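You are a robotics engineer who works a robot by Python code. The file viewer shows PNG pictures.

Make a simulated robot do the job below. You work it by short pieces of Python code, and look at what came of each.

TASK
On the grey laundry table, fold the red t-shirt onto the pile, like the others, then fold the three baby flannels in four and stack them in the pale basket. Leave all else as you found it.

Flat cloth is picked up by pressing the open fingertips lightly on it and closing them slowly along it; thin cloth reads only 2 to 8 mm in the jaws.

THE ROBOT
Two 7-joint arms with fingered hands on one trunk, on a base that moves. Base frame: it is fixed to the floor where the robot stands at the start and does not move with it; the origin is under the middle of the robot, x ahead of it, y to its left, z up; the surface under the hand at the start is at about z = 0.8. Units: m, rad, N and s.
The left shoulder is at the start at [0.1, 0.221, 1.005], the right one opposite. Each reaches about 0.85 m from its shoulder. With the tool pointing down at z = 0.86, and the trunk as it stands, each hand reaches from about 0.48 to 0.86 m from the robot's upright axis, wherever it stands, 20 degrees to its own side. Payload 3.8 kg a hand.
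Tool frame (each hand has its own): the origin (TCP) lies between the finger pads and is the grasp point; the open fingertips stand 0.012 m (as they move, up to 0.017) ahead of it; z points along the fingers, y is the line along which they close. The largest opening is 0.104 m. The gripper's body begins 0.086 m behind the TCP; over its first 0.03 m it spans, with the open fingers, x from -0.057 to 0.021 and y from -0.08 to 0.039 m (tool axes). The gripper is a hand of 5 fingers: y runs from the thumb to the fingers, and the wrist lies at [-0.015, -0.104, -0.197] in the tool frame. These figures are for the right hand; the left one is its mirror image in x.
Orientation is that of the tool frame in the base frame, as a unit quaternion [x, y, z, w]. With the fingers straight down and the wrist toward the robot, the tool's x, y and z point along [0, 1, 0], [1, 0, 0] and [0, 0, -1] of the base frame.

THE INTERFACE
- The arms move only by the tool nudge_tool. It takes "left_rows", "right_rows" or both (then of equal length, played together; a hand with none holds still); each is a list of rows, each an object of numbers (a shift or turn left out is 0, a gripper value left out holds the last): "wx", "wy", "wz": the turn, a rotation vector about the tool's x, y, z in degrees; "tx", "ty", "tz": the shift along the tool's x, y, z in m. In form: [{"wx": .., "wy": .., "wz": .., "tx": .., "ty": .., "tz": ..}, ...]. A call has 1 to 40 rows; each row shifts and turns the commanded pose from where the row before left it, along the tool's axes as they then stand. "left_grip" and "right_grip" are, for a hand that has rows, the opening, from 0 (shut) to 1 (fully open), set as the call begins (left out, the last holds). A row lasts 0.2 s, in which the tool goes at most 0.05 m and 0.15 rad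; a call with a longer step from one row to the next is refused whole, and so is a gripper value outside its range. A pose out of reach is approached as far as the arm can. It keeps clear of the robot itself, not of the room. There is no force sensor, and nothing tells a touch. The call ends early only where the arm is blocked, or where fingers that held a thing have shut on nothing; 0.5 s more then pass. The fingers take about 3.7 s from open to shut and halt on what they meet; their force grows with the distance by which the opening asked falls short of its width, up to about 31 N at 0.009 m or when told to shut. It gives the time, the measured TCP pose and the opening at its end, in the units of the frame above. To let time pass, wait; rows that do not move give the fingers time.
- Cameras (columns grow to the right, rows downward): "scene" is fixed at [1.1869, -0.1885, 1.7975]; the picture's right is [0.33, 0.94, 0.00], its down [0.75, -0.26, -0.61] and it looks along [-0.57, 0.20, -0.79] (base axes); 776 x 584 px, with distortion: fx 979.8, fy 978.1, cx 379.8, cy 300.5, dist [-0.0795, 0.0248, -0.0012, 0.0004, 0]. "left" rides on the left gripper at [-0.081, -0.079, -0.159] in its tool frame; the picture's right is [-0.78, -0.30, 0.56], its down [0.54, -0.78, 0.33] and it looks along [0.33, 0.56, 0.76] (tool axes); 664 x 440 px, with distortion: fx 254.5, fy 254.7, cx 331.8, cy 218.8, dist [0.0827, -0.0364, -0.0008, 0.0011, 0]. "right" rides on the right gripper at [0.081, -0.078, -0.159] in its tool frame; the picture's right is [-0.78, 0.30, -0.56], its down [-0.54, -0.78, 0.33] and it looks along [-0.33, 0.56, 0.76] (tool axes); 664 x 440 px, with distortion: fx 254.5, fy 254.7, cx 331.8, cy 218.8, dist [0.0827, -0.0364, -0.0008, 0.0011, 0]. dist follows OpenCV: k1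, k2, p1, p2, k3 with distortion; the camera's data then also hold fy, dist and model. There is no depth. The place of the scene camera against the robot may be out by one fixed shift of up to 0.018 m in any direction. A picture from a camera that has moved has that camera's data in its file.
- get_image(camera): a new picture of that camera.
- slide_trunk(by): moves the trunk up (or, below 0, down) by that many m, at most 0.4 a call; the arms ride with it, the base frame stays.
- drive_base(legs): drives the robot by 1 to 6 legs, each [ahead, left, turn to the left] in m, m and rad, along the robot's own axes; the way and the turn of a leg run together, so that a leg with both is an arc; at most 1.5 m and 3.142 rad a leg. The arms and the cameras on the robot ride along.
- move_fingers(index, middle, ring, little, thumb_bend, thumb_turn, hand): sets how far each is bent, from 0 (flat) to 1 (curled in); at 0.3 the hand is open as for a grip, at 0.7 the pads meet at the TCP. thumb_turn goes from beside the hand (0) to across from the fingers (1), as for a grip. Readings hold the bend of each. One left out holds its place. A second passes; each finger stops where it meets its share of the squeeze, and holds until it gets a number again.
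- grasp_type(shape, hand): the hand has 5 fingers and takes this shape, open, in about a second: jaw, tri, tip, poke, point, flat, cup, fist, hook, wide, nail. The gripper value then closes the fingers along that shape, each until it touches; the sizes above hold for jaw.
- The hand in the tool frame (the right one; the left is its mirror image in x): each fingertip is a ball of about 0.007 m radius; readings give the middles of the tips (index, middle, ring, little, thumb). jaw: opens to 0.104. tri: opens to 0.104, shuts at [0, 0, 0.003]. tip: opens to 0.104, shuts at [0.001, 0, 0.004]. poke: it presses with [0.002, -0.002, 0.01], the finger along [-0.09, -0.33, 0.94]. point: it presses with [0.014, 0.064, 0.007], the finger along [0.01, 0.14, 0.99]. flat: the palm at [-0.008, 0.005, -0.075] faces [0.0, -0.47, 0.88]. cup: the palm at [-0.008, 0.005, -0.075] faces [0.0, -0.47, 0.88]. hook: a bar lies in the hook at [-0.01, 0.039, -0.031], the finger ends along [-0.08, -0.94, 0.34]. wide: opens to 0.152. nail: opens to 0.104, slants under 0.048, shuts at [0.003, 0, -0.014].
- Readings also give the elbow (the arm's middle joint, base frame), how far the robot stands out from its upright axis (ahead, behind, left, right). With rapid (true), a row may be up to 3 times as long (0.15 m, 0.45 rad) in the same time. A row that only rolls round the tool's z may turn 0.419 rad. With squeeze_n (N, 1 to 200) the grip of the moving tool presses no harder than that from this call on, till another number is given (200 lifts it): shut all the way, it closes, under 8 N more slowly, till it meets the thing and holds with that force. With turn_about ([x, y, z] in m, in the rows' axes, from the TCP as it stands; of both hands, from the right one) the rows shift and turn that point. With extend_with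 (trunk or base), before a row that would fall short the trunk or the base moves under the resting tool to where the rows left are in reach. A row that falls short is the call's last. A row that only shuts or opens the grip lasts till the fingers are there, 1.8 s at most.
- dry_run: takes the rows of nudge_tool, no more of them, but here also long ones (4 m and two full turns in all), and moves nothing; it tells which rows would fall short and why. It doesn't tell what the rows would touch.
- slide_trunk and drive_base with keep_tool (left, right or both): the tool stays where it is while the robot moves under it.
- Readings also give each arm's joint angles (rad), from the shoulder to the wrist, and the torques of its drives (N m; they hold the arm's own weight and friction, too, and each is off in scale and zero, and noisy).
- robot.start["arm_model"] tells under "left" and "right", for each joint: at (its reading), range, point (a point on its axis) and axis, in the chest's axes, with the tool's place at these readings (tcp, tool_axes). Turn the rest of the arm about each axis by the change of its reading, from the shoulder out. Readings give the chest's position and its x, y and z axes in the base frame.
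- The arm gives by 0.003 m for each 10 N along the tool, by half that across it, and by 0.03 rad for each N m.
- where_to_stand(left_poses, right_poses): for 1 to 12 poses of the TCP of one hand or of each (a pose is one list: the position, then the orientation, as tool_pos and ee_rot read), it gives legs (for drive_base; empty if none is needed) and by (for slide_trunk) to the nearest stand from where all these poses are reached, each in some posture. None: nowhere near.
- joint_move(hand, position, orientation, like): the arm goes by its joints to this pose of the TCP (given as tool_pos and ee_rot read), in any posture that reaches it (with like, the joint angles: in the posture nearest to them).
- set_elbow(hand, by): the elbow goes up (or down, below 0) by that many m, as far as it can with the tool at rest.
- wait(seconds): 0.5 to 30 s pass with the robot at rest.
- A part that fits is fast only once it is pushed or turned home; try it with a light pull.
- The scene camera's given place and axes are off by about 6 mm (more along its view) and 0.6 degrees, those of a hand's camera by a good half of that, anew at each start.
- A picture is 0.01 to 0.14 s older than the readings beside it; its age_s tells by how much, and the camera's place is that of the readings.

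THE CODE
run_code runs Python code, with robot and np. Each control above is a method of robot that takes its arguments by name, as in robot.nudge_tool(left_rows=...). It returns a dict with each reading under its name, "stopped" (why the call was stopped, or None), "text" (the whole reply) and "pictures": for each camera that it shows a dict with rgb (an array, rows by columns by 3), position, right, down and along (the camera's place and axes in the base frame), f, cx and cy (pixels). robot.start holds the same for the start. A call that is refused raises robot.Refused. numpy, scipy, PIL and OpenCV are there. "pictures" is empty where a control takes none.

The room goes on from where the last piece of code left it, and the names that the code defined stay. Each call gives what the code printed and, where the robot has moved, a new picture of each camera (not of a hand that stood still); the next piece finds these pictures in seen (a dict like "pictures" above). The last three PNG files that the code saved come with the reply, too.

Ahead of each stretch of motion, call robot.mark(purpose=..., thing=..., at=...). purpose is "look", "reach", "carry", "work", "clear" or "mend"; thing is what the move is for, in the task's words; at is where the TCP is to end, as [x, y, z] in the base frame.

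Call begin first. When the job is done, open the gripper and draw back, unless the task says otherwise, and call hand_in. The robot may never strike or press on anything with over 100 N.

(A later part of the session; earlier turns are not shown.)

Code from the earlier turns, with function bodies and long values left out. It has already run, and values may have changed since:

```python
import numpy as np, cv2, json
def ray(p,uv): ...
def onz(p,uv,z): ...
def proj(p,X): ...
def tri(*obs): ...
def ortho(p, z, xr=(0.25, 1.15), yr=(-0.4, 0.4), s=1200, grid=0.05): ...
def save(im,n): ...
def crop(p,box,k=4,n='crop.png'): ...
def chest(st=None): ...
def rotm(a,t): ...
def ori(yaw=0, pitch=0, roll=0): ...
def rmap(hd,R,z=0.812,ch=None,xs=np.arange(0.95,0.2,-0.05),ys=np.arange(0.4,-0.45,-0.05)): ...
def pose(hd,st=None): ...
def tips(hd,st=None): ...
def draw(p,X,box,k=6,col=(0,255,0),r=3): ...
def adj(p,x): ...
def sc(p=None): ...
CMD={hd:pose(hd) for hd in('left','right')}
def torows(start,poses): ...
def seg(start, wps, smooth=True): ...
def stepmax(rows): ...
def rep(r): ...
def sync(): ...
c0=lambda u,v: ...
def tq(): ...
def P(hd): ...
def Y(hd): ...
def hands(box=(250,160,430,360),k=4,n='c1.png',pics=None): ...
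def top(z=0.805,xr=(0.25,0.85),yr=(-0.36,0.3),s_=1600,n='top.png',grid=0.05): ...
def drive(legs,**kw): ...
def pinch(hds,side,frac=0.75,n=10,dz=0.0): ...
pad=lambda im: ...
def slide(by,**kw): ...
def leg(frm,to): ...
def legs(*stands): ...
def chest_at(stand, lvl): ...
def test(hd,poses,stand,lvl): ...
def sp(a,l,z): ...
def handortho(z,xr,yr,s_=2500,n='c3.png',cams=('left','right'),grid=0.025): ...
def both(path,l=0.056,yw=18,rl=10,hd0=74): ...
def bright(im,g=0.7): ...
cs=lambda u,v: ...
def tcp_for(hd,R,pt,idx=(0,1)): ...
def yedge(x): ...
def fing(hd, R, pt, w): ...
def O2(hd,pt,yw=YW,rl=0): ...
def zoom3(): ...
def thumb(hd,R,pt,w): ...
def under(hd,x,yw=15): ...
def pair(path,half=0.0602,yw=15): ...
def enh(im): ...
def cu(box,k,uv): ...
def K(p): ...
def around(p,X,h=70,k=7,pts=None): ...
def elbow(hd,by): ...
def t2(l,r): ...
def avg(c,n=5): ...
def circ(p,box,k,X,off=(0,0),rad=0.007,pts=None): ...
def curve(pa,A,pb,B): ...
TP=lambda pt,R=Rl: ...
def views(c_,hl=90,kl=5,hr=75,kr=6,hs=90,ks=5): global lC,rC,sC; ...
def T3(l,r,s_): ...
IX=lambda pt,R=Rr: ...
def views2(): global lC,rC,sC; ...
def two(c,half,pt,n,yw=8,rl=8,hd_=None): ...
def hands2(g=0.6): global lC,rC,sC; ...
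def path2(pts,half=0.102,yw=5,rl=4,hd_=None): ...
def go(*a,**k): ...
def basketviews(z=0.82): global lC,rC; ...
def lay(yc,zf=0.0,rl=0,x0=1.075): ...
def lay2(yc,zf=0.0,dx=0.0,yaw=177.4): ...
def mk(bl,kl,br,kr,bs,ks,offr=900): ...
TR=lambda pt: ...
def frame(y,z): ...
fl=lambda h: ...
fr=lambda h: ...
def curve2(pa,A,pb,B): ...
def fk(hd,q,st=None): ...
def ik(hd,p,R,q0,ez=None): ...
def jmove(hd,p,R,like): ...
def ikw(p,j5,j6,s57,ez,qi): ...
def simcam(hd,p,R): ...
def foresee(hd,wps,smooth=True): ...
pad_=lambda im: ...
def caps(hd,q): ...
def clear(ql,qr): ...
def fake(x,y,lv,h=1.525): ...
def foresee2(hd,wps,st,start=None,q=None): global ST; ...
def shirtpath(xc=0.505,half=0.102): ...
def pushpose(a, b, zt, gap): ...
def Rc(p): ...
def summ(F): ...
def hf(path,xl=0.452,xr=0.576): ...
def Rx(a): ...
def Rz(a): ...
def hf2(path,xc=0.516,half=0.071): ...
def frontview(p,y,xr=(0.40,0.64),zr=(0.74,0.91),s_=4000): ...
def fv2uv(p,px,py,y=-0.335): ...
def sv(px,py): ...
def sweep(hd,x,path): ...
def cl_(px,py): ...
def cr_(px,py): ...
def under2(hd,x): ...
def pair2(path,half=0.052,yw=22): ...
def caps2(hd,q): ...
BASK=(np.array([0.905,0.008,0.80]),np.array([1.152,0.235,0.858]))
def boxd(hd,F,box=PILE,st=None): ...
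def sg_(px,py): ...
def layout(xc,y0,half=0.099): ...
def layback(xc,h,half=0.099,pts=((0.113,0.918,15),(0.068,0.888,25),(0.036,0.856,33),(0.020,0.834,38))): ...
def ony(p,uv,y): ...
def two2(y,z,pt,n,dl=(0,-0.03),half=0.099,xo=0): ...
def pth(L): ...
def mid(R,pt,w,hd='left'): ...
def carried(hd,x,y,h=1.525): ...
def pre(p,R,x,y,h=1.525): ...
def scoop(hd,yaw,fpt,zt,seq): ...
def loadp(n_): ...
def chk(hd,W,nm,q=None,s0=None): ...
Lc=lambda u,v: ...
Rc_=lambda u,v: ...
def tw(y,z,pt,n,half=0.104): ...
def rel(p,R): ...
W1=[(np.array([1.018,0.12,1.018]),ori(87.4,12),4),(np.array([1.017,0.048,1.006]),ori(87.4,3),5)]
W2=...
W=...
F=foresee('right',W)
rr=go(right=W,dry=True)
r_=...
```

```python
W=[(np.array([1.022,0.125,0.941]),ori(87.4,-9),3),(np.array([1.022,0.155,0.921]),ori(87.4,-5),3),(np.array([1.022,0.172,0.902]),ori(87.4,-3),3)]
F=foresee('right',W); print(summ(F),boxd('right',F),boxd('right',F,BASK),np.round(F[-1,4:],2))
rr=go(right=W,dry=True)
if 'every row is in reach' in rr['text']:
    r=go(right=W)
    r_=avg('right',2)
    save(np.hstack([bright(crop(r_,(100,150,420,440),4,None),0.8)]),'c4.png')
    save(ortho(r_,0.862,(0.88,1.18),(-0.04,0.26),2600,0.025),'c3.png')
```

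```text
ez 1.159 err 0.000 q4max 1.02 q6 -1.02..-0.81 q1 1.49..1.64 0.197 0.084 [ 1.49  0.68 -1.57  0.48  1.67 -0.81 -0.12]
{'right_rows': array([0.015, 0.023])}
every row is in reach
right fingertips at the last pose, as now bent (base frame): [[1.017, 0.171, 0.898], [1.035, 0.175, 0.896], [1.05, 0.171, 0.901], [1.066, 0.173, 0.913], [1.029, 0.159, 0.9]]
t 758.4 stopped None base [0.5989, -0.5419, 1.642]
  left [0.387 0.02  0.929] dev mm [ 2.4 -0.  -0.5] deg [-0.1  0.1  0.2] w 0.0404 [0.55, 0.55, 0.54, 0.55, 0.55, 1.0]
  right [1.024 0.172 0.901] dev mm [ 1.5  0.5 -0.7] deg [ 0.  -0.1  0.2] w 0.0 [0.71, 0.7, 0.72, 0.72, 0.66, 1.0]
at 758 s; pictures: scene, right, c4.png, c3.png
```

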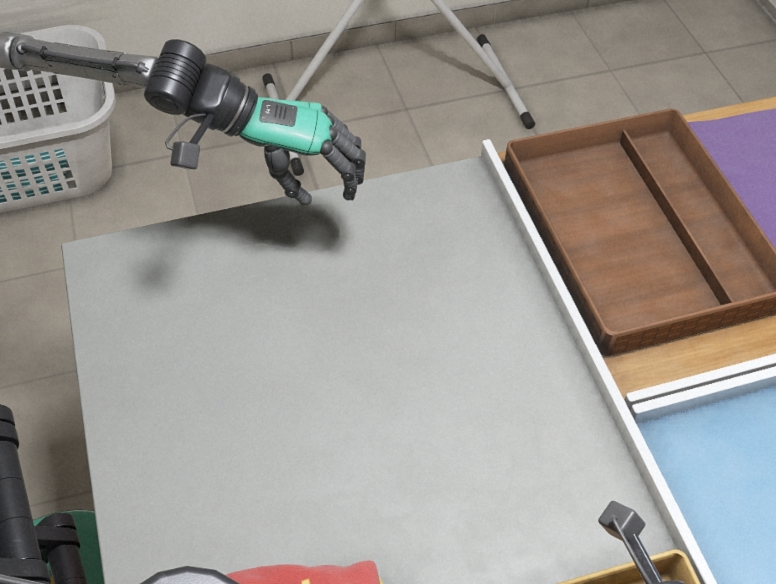

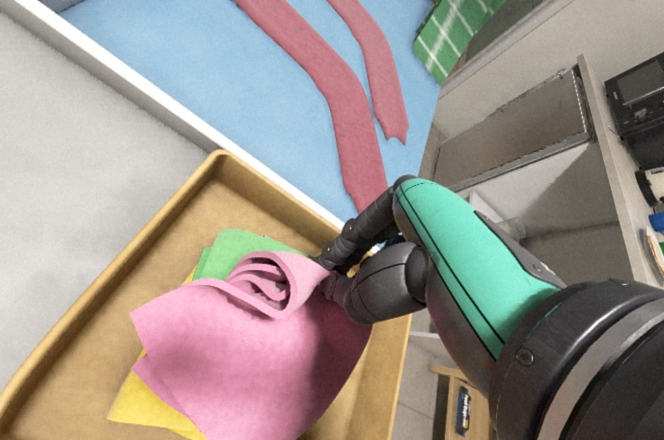

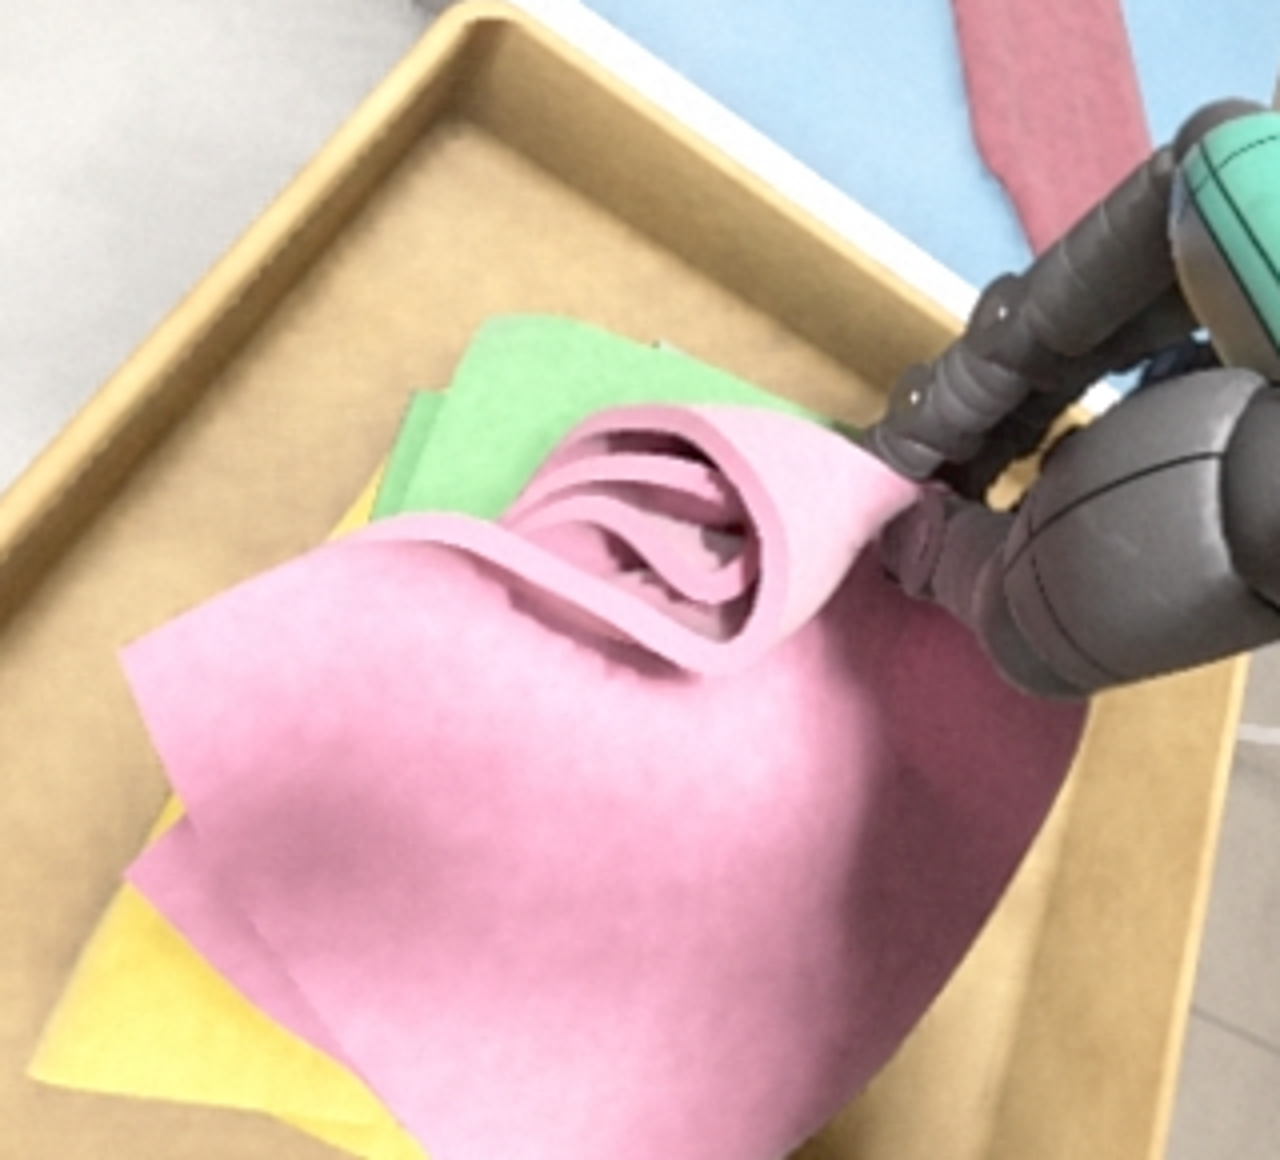

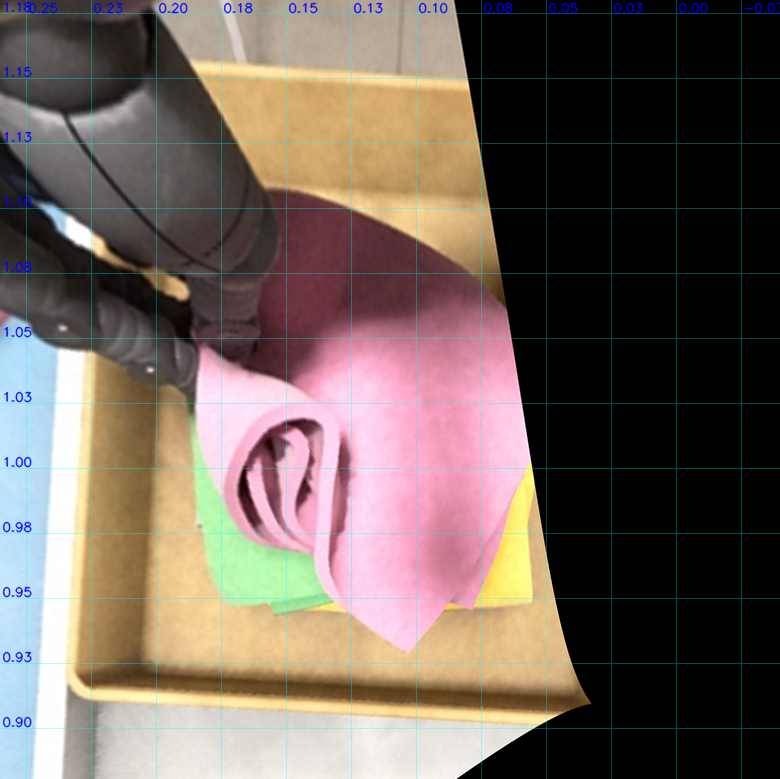

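```python
W=[(np.array([1.02,0.177,0.899]),ori(72,-6,-6),3),(np.array([1.018,0.18,0.895]),ori(56,-8,-12),4)]
for rl in (-12,12):
    R=ori(56,-8,rl); print(rl,'tool x (hem side):',np.round(R[:,0],2))
F=foresee('right',W); print(summ(F),boxd('right',F),boxd('right',F,BASK),np.round(F[-1,4:],2))
W2=[(np.array([1.02,0.177,0.899]),ori(72,-6,6),3),(np.array([1.018,0.18,0.895]),ori(56,-8,12),4)]
F=foresee('right',W2); print(summ(F),boxd('right',F),boxd('right',F,BASK),np.round(F[-1,4:],2))
```

```text
-12 tool x (hem side): [-0.83  0.52 -0.21]
12 tool x (hem side): [-0.79  0.57  0.21]
ez 1.152 err 0.104 q4max 0.46 q6 -0.94..-0.83 q1 1.50..1.51 0.191 0.079 [ 1.5   0.38 -1.75  0.19  1.31 -0.94  0.56]
ez 1.151 err 0.003 q4max 0.41 q6 -0.86..-0.83 q1 1.48..1.48 0.19 0.071 [ 1.48  0.42 -1.54  0.03  1.65 -0.86  0.34]
at 758 s; pictures: none, as the robot has not moved
```

```python
best=None
for pt in (-4,-2,0,2,4):
    W=[(np.array([1.019,0.175,0.899]),ori(72,(pt-3)/2,-5),3),(np.array([1.015,0.178,0.894]),ori(56,pt,-10),4)]
    F=foresee('right',W); print(pt,summ(F),np.round(F[-1,4:],2))
    if best is None and F[:,3].max()<1e-3 and F[:,7].min()>0.42: best=W
rr=go(right=best,dry=True)
if 'every row is in reach' in rr['text']:
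    r=go(right=best)
    r_=avg('right',2)
    save(np.hstack([bright(crop(r_,(100,150,420,440),4,None),0.8)]),'c4.png')
    save(ortho(r_,0.868,(0.88,1.18),(-0.04,0.26),2600,0.025),'c3.png')
```

```text
-4 ez 1.151 err 0.026 q4max 0.56 q6 -0.94..-0.81 q1 1.50..1.53 [ 1.5   0.38 -1.76  0.19  1.31 -0.94  0.6 ]
-2 ez 1.152 err 0.000 q4max 0.60 q6 -0.94..-0.80 q1 1.50..1.54 [ 1.51  0.39 -1.78  0.23  1.29 -0.94  0.65]
0 ez 1.160 err 0.000 q4max 0.65 q6 -0.94..-0.79 q1 1.50..1.55 [ 1.53  0.51 -1.82  0.46  1.2  -0.94  0.81]
2 ez 1.161 err 0.000 q4max 0.69 q6 -0.94..-0.78 q1 1.50..1.55 [ 1.54  0.56 -1.83  0.57  1.13 -0.94  0.9 ]
4 ez 1.161 err 0.000 q4max 0.74 q6 -0.94..-0.77 q1 1.50..1.55 [ 1.55  0.6  -1.84  0.65  1.06 -0.94  0.98]
{'right_rows': array([0.002, 0.093])}
every row is in reach
right fingertips at the last pose, as now bent (base frame): [[1.011, 0.181, 0.889], [1.028, 0.175, 0.89], [1.038, 0.163, 0.898], [1.05, 0.158, 0.912], [1.014, 0.164, 0.892]]
t 760.2 stopped None base [0.5989, -0.5419, 1.642]
  left [0.387 0.02  0.929] dev mm [ 2.1  0.3 -0.7] deg [-0.1  0.1  0.2] w 0.0404 [0.55, 0.55, 0.54, 0.55, 0.55, 1.0]
  right [1.017 0.179 0.894] dev mm [ 1.9  1.1 -0.2] deg [0.1 0.  0.2] w 0.0 [0.72, 0.7, 0.72, 0.72, 0.66, 1.0]
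at 760 s; pictures: scene, right, c4.png, c3.png
```

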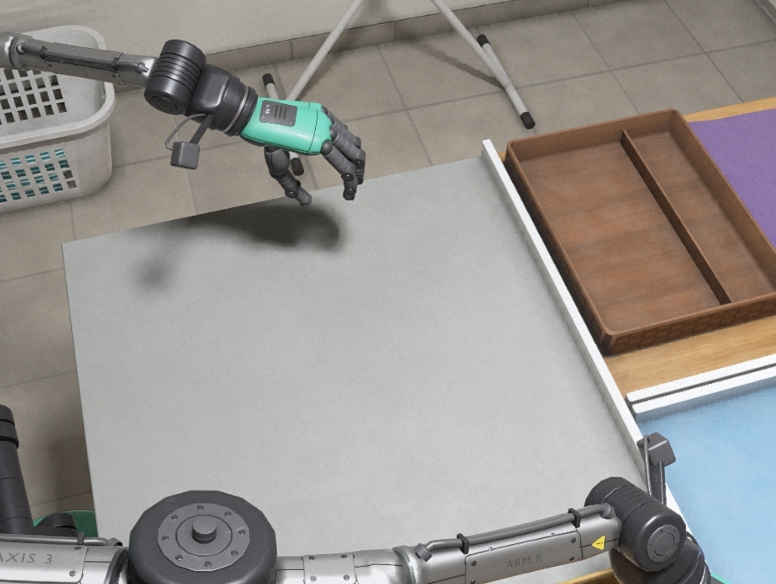

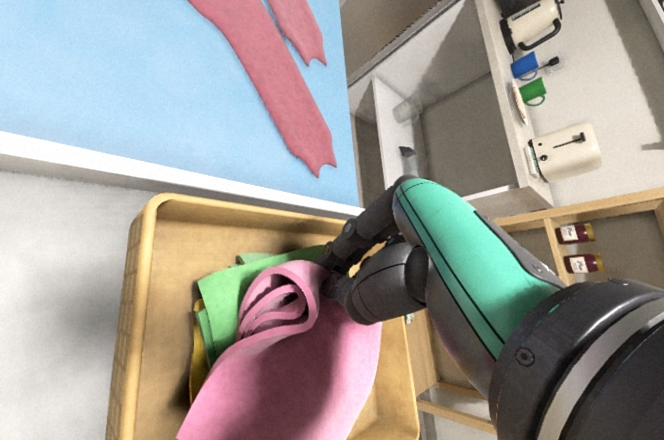

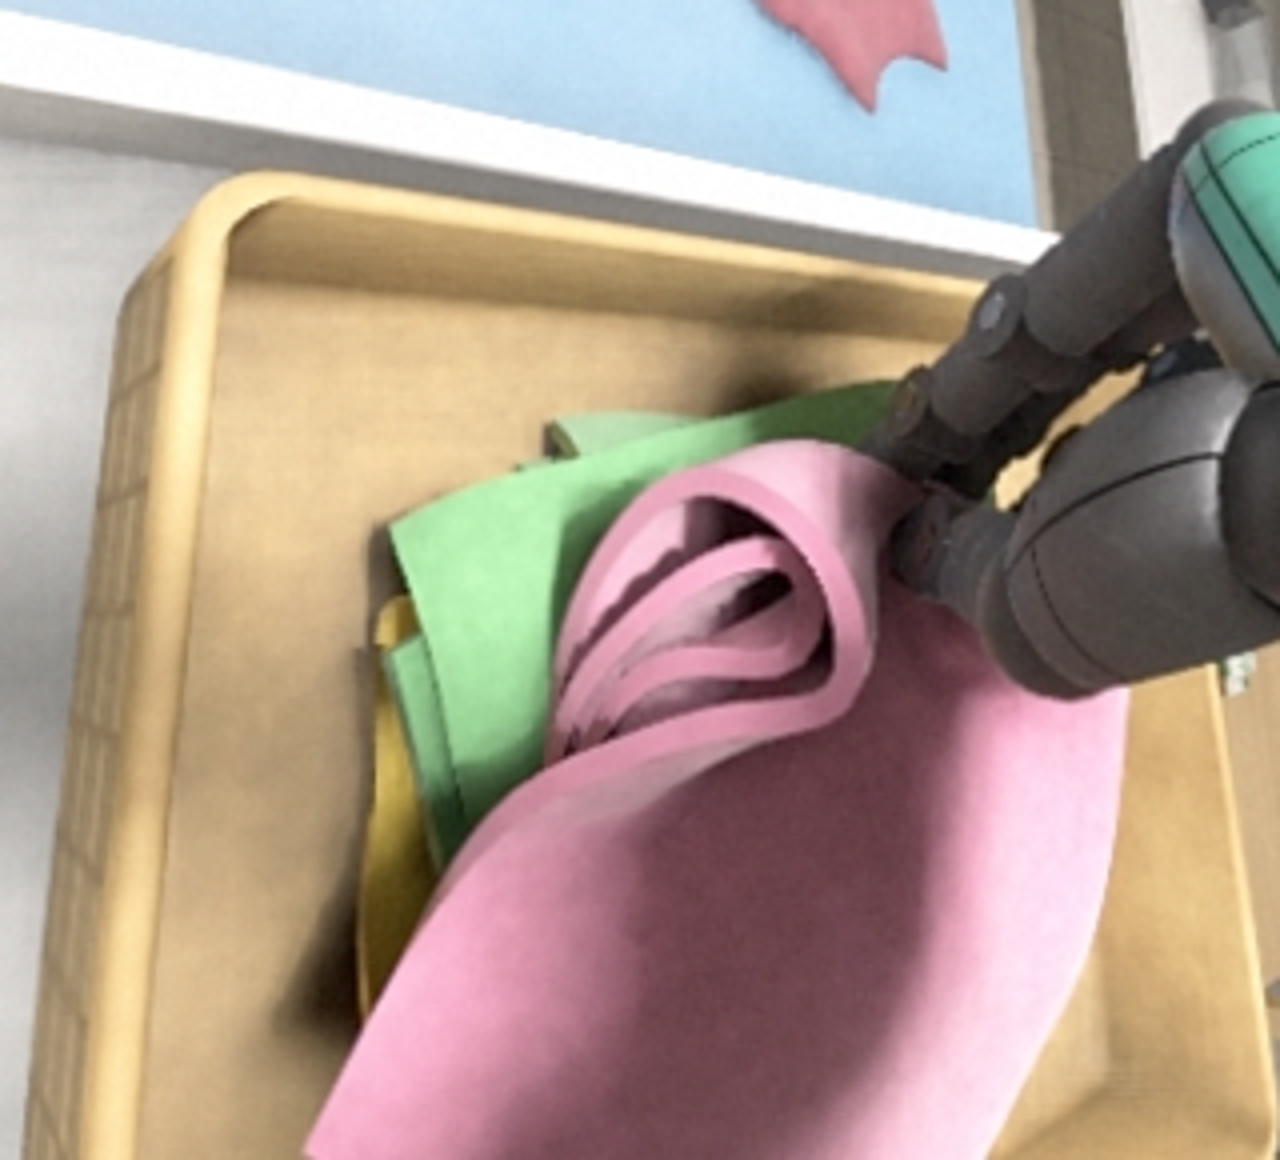

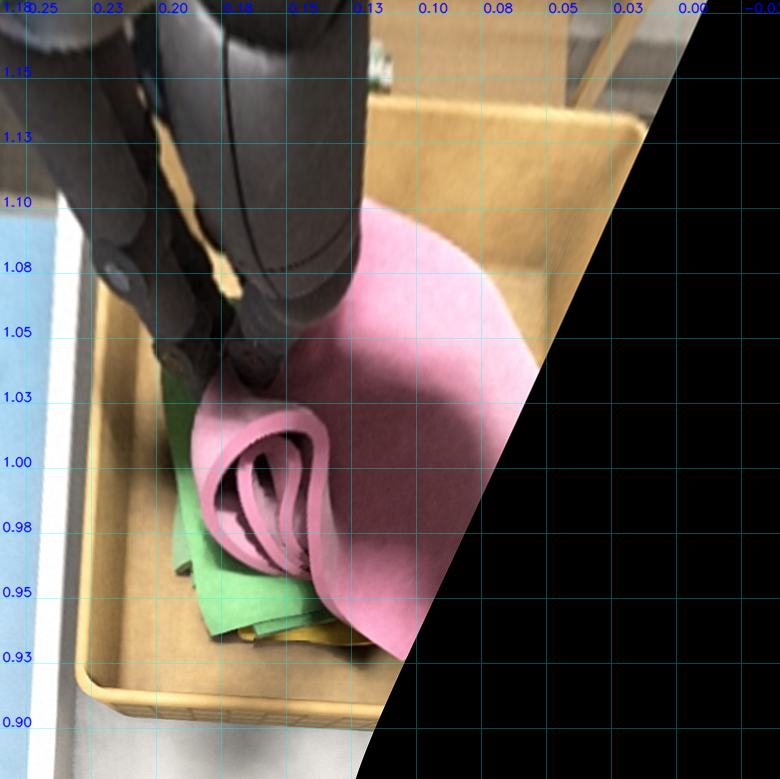

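```python
robot.mark(purpose='clear',thing='pink flannel',at=[1.025,0.195,0.905])
p0,R_=CMD['right']; yh=R_[:,1]*[1,1,0]
W=[(p0+0.017*yh+[0,0.002,0.004],ori(58,9,-8),7)]
F=foresee('right',W); print(summ(F),np.round(F[-1,4:],2))
rr=go(right=W,dry=True)
if 'every row is in reach' in rr['text']:
    r=go(right=W,rg=0.38,smooth=False)
    print(tips('right'))
    r_=avg('right',2)
    save(np.hstack([bright(crop(r_,(100,150,420,440),4,None),0.8)]),'c4.png')
    save(ortho(r_,0.868,(0.88,1.18),(-0.04,0.26),2600,0.025),'c3.png')
```

```text
ez 1.164 err 0.000 q4max 0.66 q6 -0.91..-0.80 q1 1.55..1.58 [ 1.58  0.61 -1.96  0.66  1.07 -0.8   1.06]
{'right_rows': array([0.003, 0.024])}
every row is in reach
right fingertips at the last pose, as now bent (base frame): [[1.02, 0.197, 0.894], [1.038, 0.193, 0.894], [1.048, 0.179, 0.901], [1.059, 0.172, 0.915], [1.026, 0.181, 0.894]]
t 762.3 stopped None base [0.5989, -0.5419, 1.642]
  left [0.387 0.02  0.929] dev mm [ 2.4  0.1 -0.5] deg [-0.1  0.1  0.2] w 0.0404 [0.55, 0.55, 0.54, 0.55, 0.55, 1.0]
  right [1.026 0.195 0.897] dev mm [ 1.   1.  -0.6] deg [-0.1  0.2 -0.1] w 0.0409 [0.55, 0.55, 0.55, 0.54, 0.54, 1.0]
[[1.035 0.221 0.897]
 [1.05  0.212 0.899]
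 [1.064 0.203 0.905]
 [1.074 0.197 0.92 ]
 [1.011 0.172 0.89 ]]
at 762 s; pictures: scene, right, c4.png, c3.png
```

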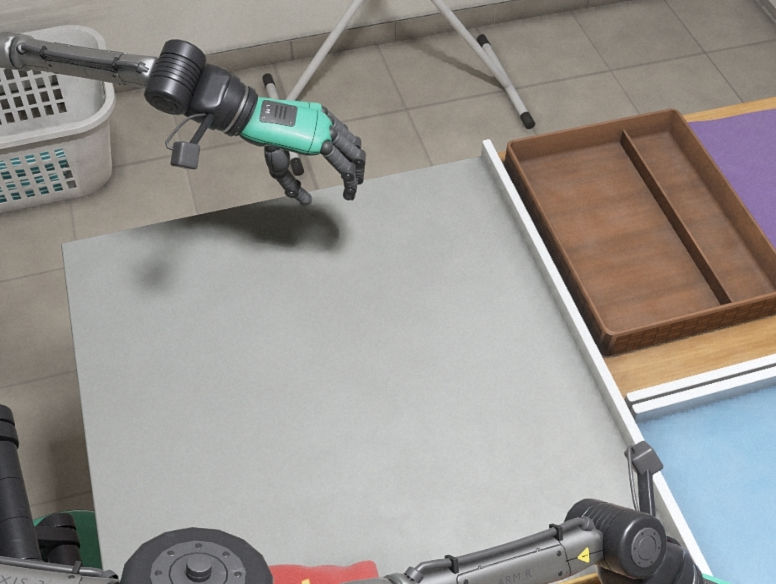

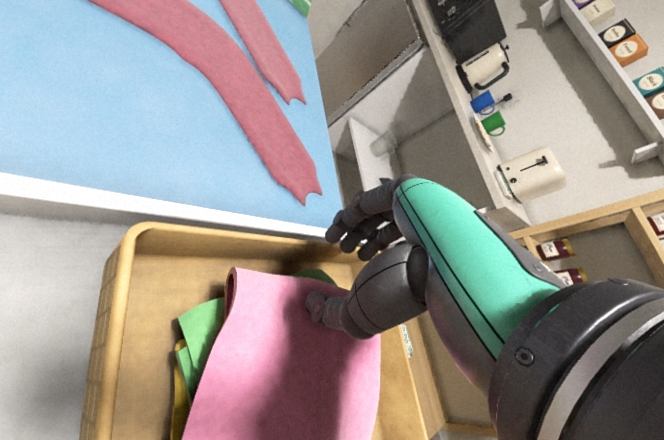

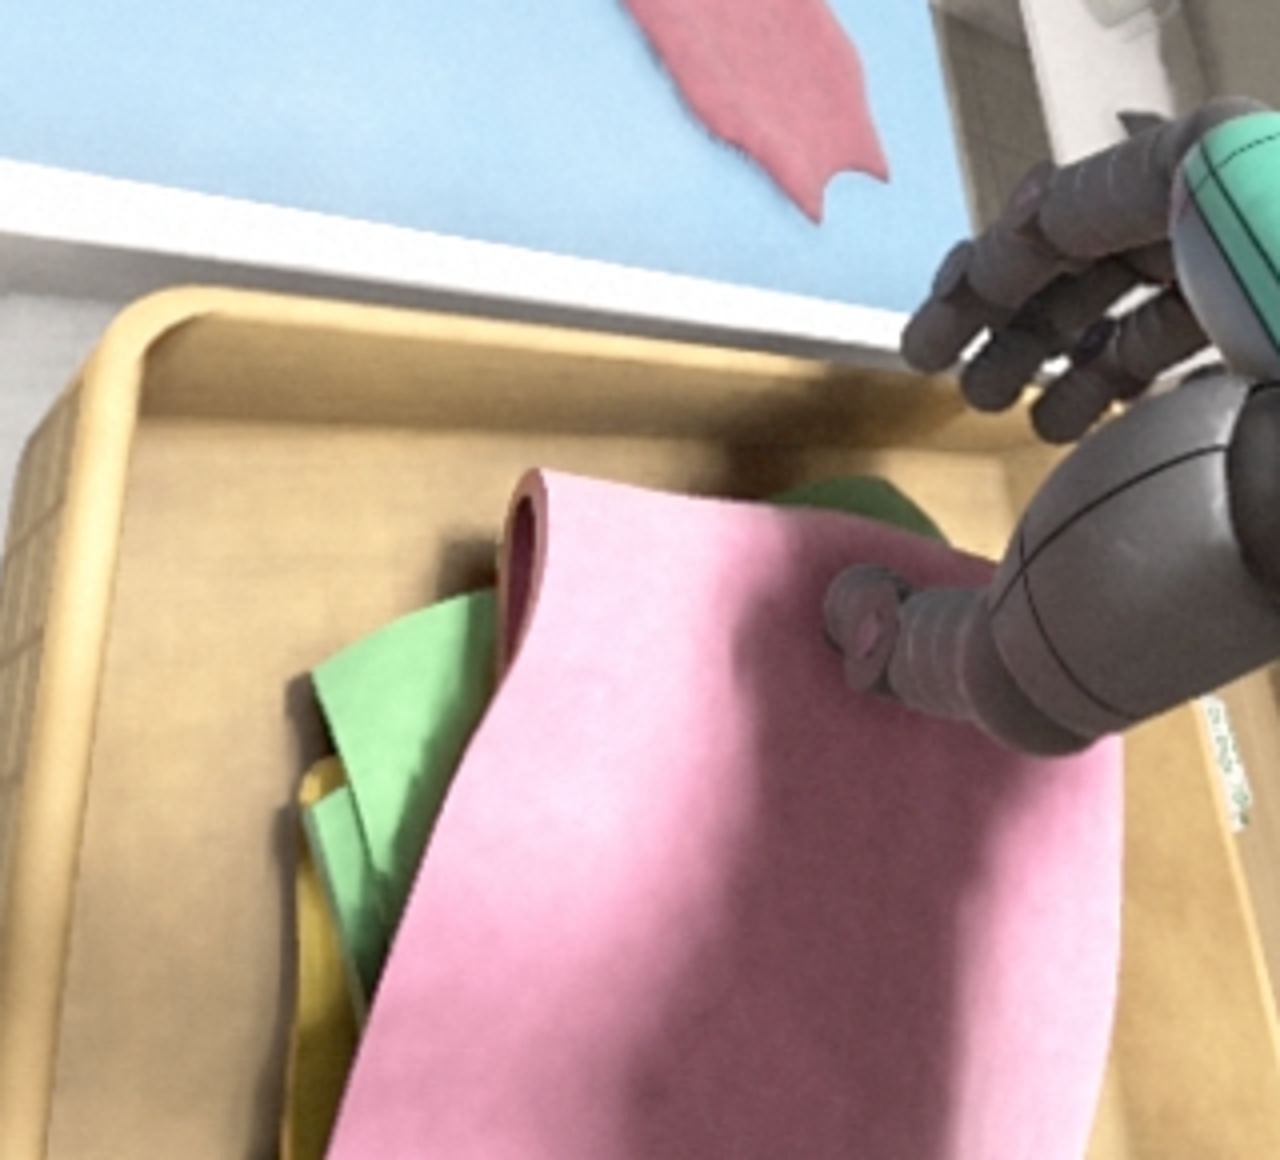

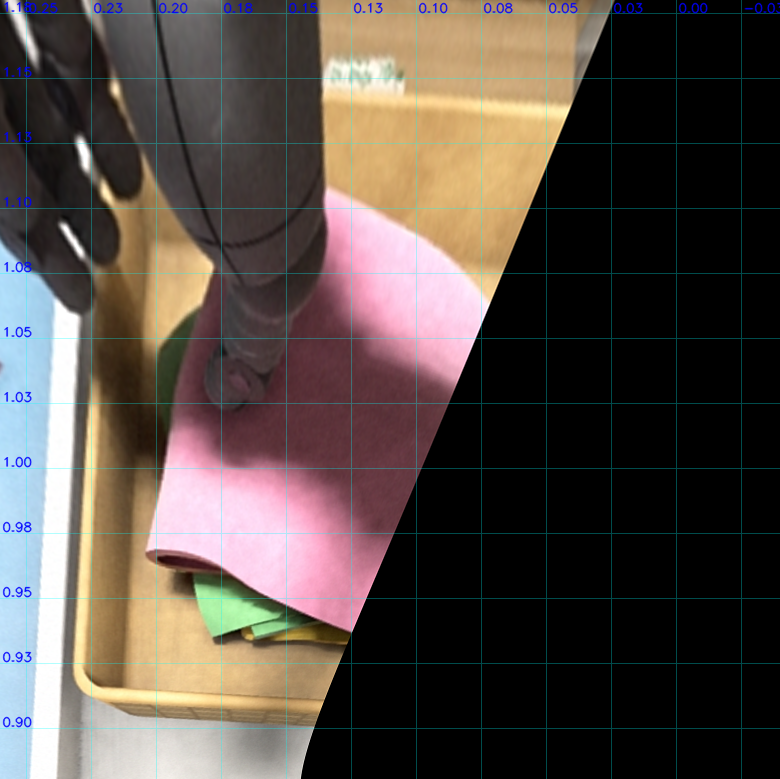

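```python
robot.mark(purpose='clear',thing='pink flannel',at=[0.985,0.05,0.99])
p0,R_=CMD['right']
W=[(p0+[-0.002,-0.008,0.03],ori(62,9,-6),3),(np.array([1.0,0.11,0.97]),ori(78,9,-2),4),(np.array([0.985,0.055,0.99]),ori(90,8,0),4)]
F=foresee('right',W); print(summ(F),boxd('right',F),np.round(F[-1,4:],2))
r=go(right=W)
r_=avg('right',4); rA=r_
save(np.hstack([crop(r_,(100,140,400,420),4,None)]),'c4.png')
save(ortho(r_,0.865,(0.88,1.18),(-0.04,0.26),2600,0.025),'c3.png')
```

```text
ez 1.176 err 0.000 q4max 1.69 q6 -0.81..-0.74 q1 1.60..1.88 0.18 [ 1.88  1.38 -1.91  1.69  1.2  -0.74  0.57]
t 765.0 stopped None base [0.5989, -0.5419, 1.642]
  left [0.387 0.02  0.929] dev mm [ 2.4  0.1 -0.6] deg [-0.1  0.1  0.2] w 0.0404 [0.55, 0.55, 0.54, 0.55, 0.55, 1.0]
  right [0.987 0.056 0.99 ] dev mm [ 1.6  1.3 -0.5] deg [-0.1  0.  -0.2] w 0.0409 [0.55, 0.55, 0.55, 0.54, 0.55, 1.0]
at 765 s; pictures: scene, right, c4.png, c3.png
```

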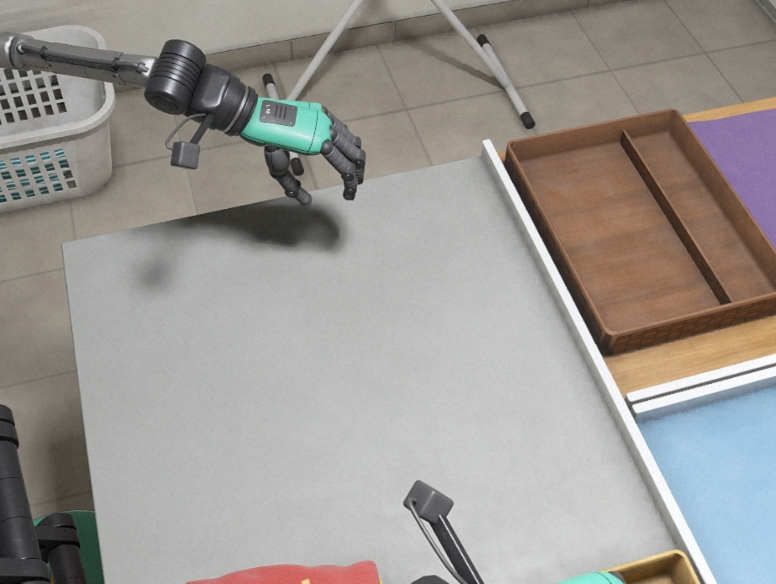

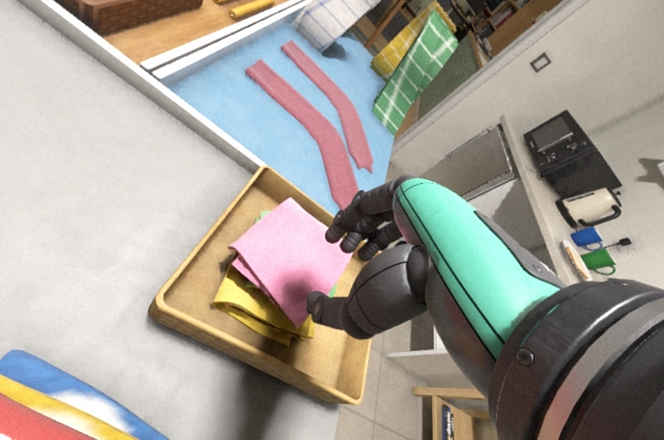

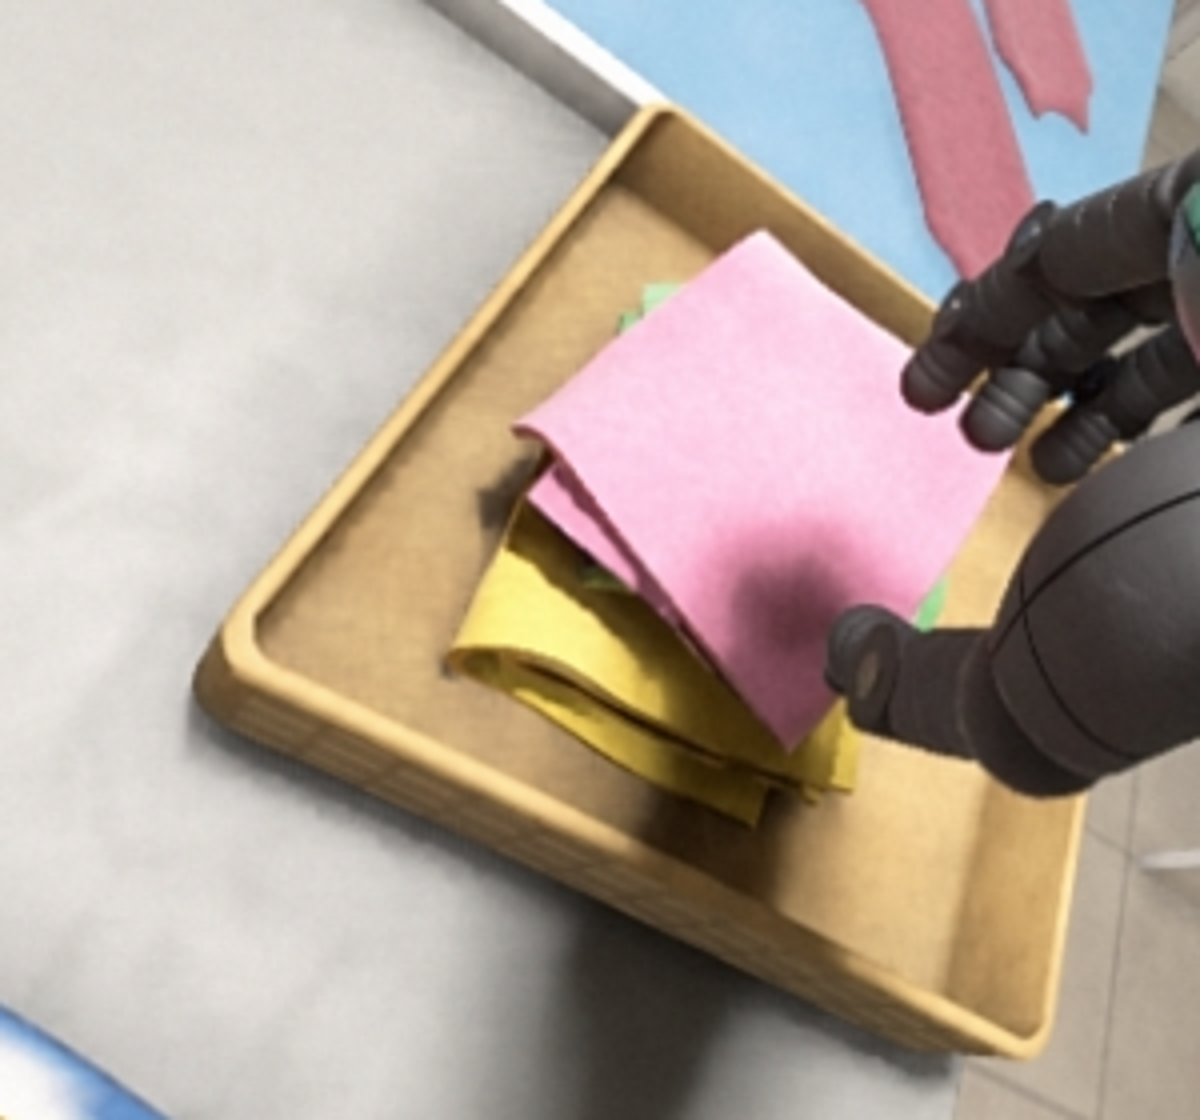

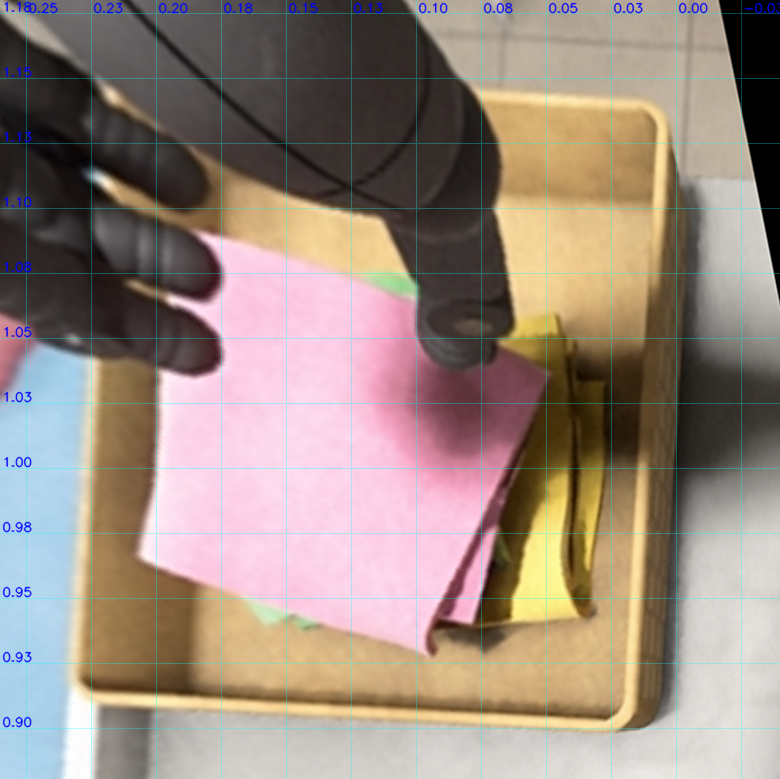

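```python
WR=[(np.array([0.93,-0.01,1.035]),ori(91,5),8),(np.array([0.87,-0.085,1.05]),ori(92,2),9)]
WL=[(np.array([0.38,-0.07,1.02]),ori(76,12),17)]
FL=foresee('left',WL); FR=foresee('right',WR)
print(summ(FL),summ(FR),boxd('right',FR),np.round(FR[-1,4:],2))
rr=go(left=WL,right=WR,dry=True)
if 'every row is in reach' in rr['text'] and FR[:,7].max()<2.45 and FR[:,9].min()>-1.9 and FL[:,9].min()>-1.9:
    robot.mark(purpose='clear',thing='pink flannel and basket',at=[0.87,-0.085,1.05])
    r=go(left=WL,right=WR,lg=1.0,rg=1.0)
    r_=avg('right',4)
    save(np.hstack([cv2.resize(r_['rgb'],(1328,880),interpolation=cv2.INTER_CUBIC)]),'c4.png')
    save(ortho(r_,0.872,(0.72,1.18),(-0.32,0.26),1700,0.05),'c3.png')
```

```text
ez 1.078 err 0.000 q4max 2.26 q6 -1.10..-0.74 q1 0.80..0.86 ez 1.206 err 0.000 q4max 2.30 q6 -1.20..-0.77 q1 1.95..2.09 0.183 [ 2.09  1.56 -1.86  2.3   1.17 -1.2   0.85]
{'left_rows': array([0.007, 0.01 ]), 'right_rows': array([0.013, 0.007])}
every row is in reach
left fingertips at the last pose, as now bent (base frame): [[0.395, -0.045, 1.021], [0.378, -0.041, 1.022], [0.363, -0.037, 1.026], [0.348, -0.034, 1.038], [0.376, -0.096, 1.011]]
right fingertips at the last pose, as now bent (base frame): [[0.865, -0.057, 1.047], [0.882, -0.057, 1.047], [0.899, -0.055, 1.051], [0.914, -0.053, 1.063], [0.873, -0.112, 1.046]]
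t 768.8 stopped None base [0.599, -0.5419, 1.642]
  left [ 0.382 -0.07   1.02 ] dev mm [ 2.4 -0.1  0. ] deg [-0.2  0.2 -0.2] w 0.0981 [0.3, 0.3, 0.3, 0.31, 0.34, 0.97]
  right [ 0.872 -0.084  1.05 ] dev mm [ 1.9  0.7 -0. ] deg [ 0.1  0.2 -0. ] w 0.0968 [0.3, 0.3, 0.3, 0.33, 0.34, 0.98]
at 770 s; pictures: scene, right, left, c4.png, c3.png
```

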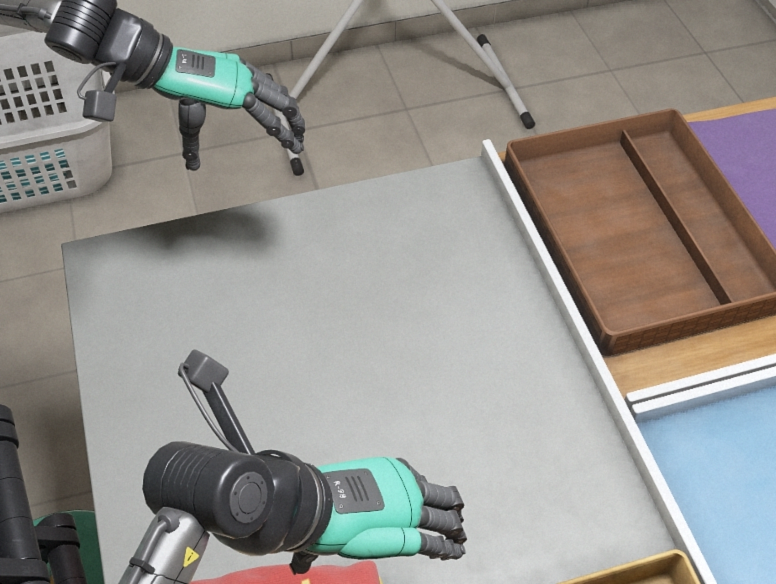

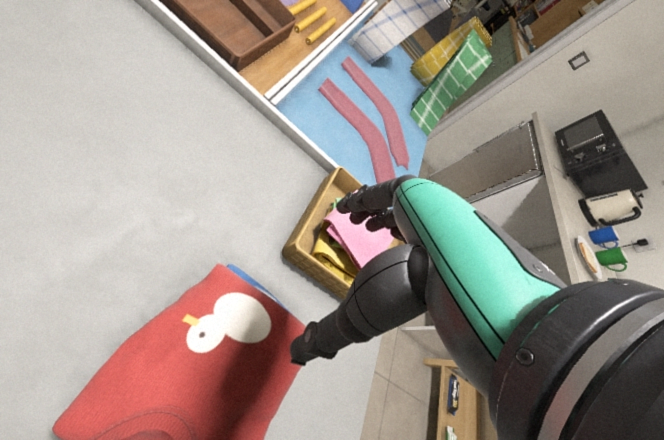

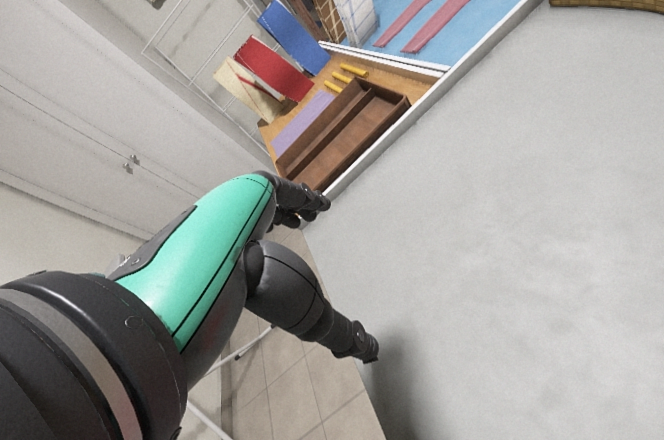

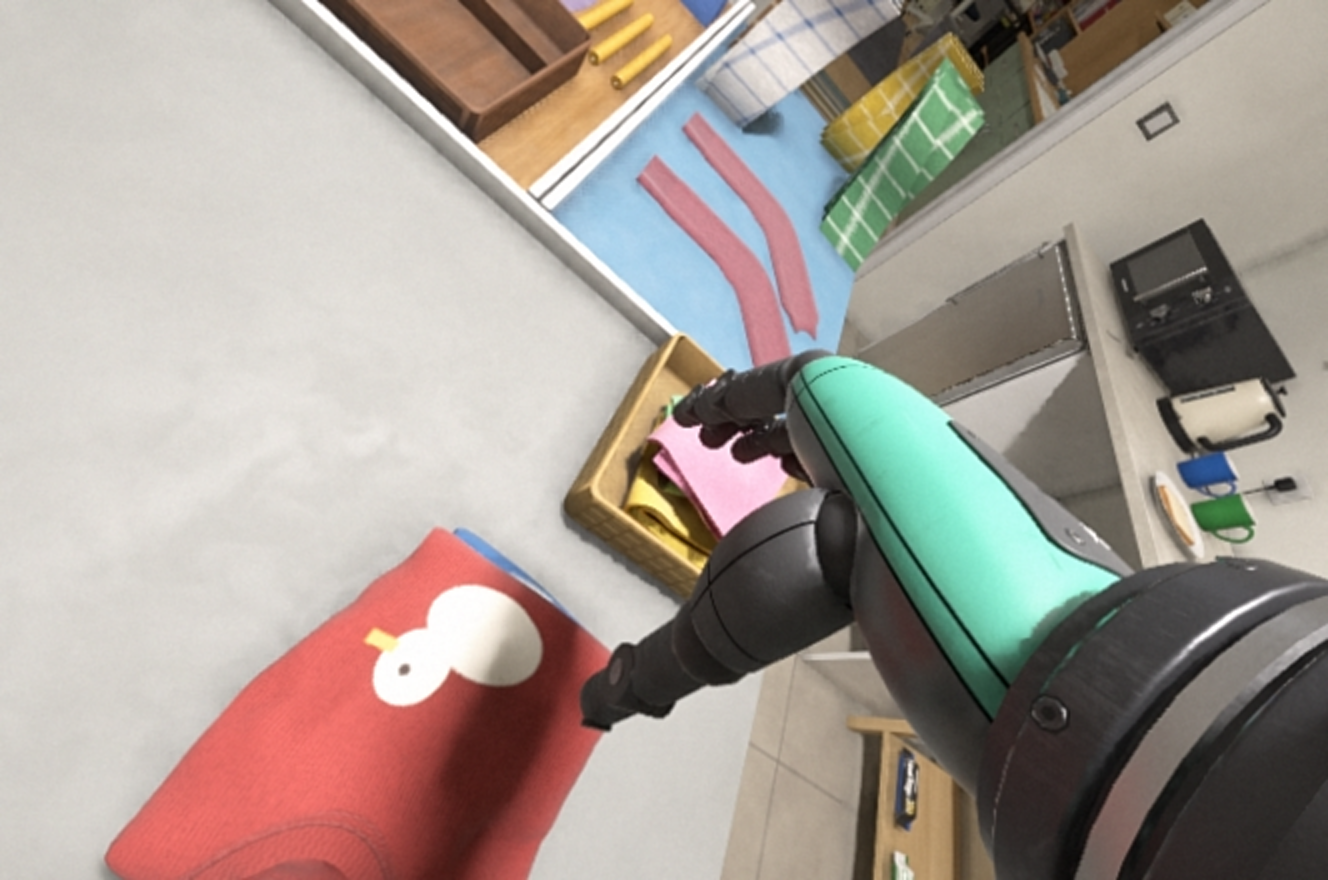

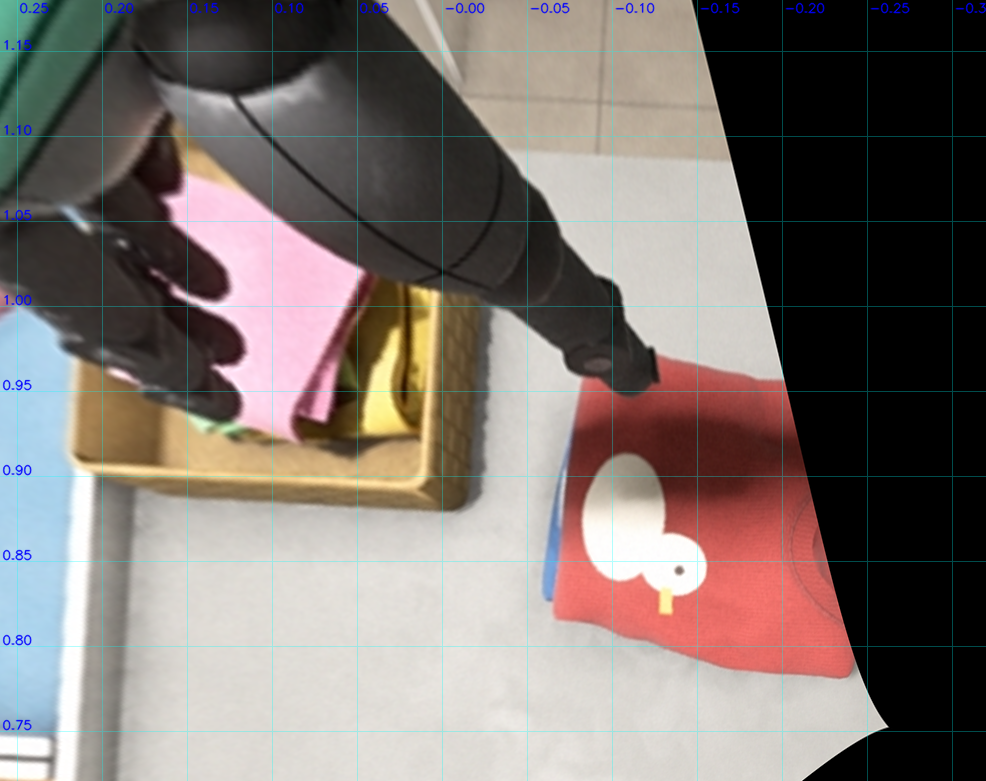

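Request:
hand_in()

```text
Handed in.
```

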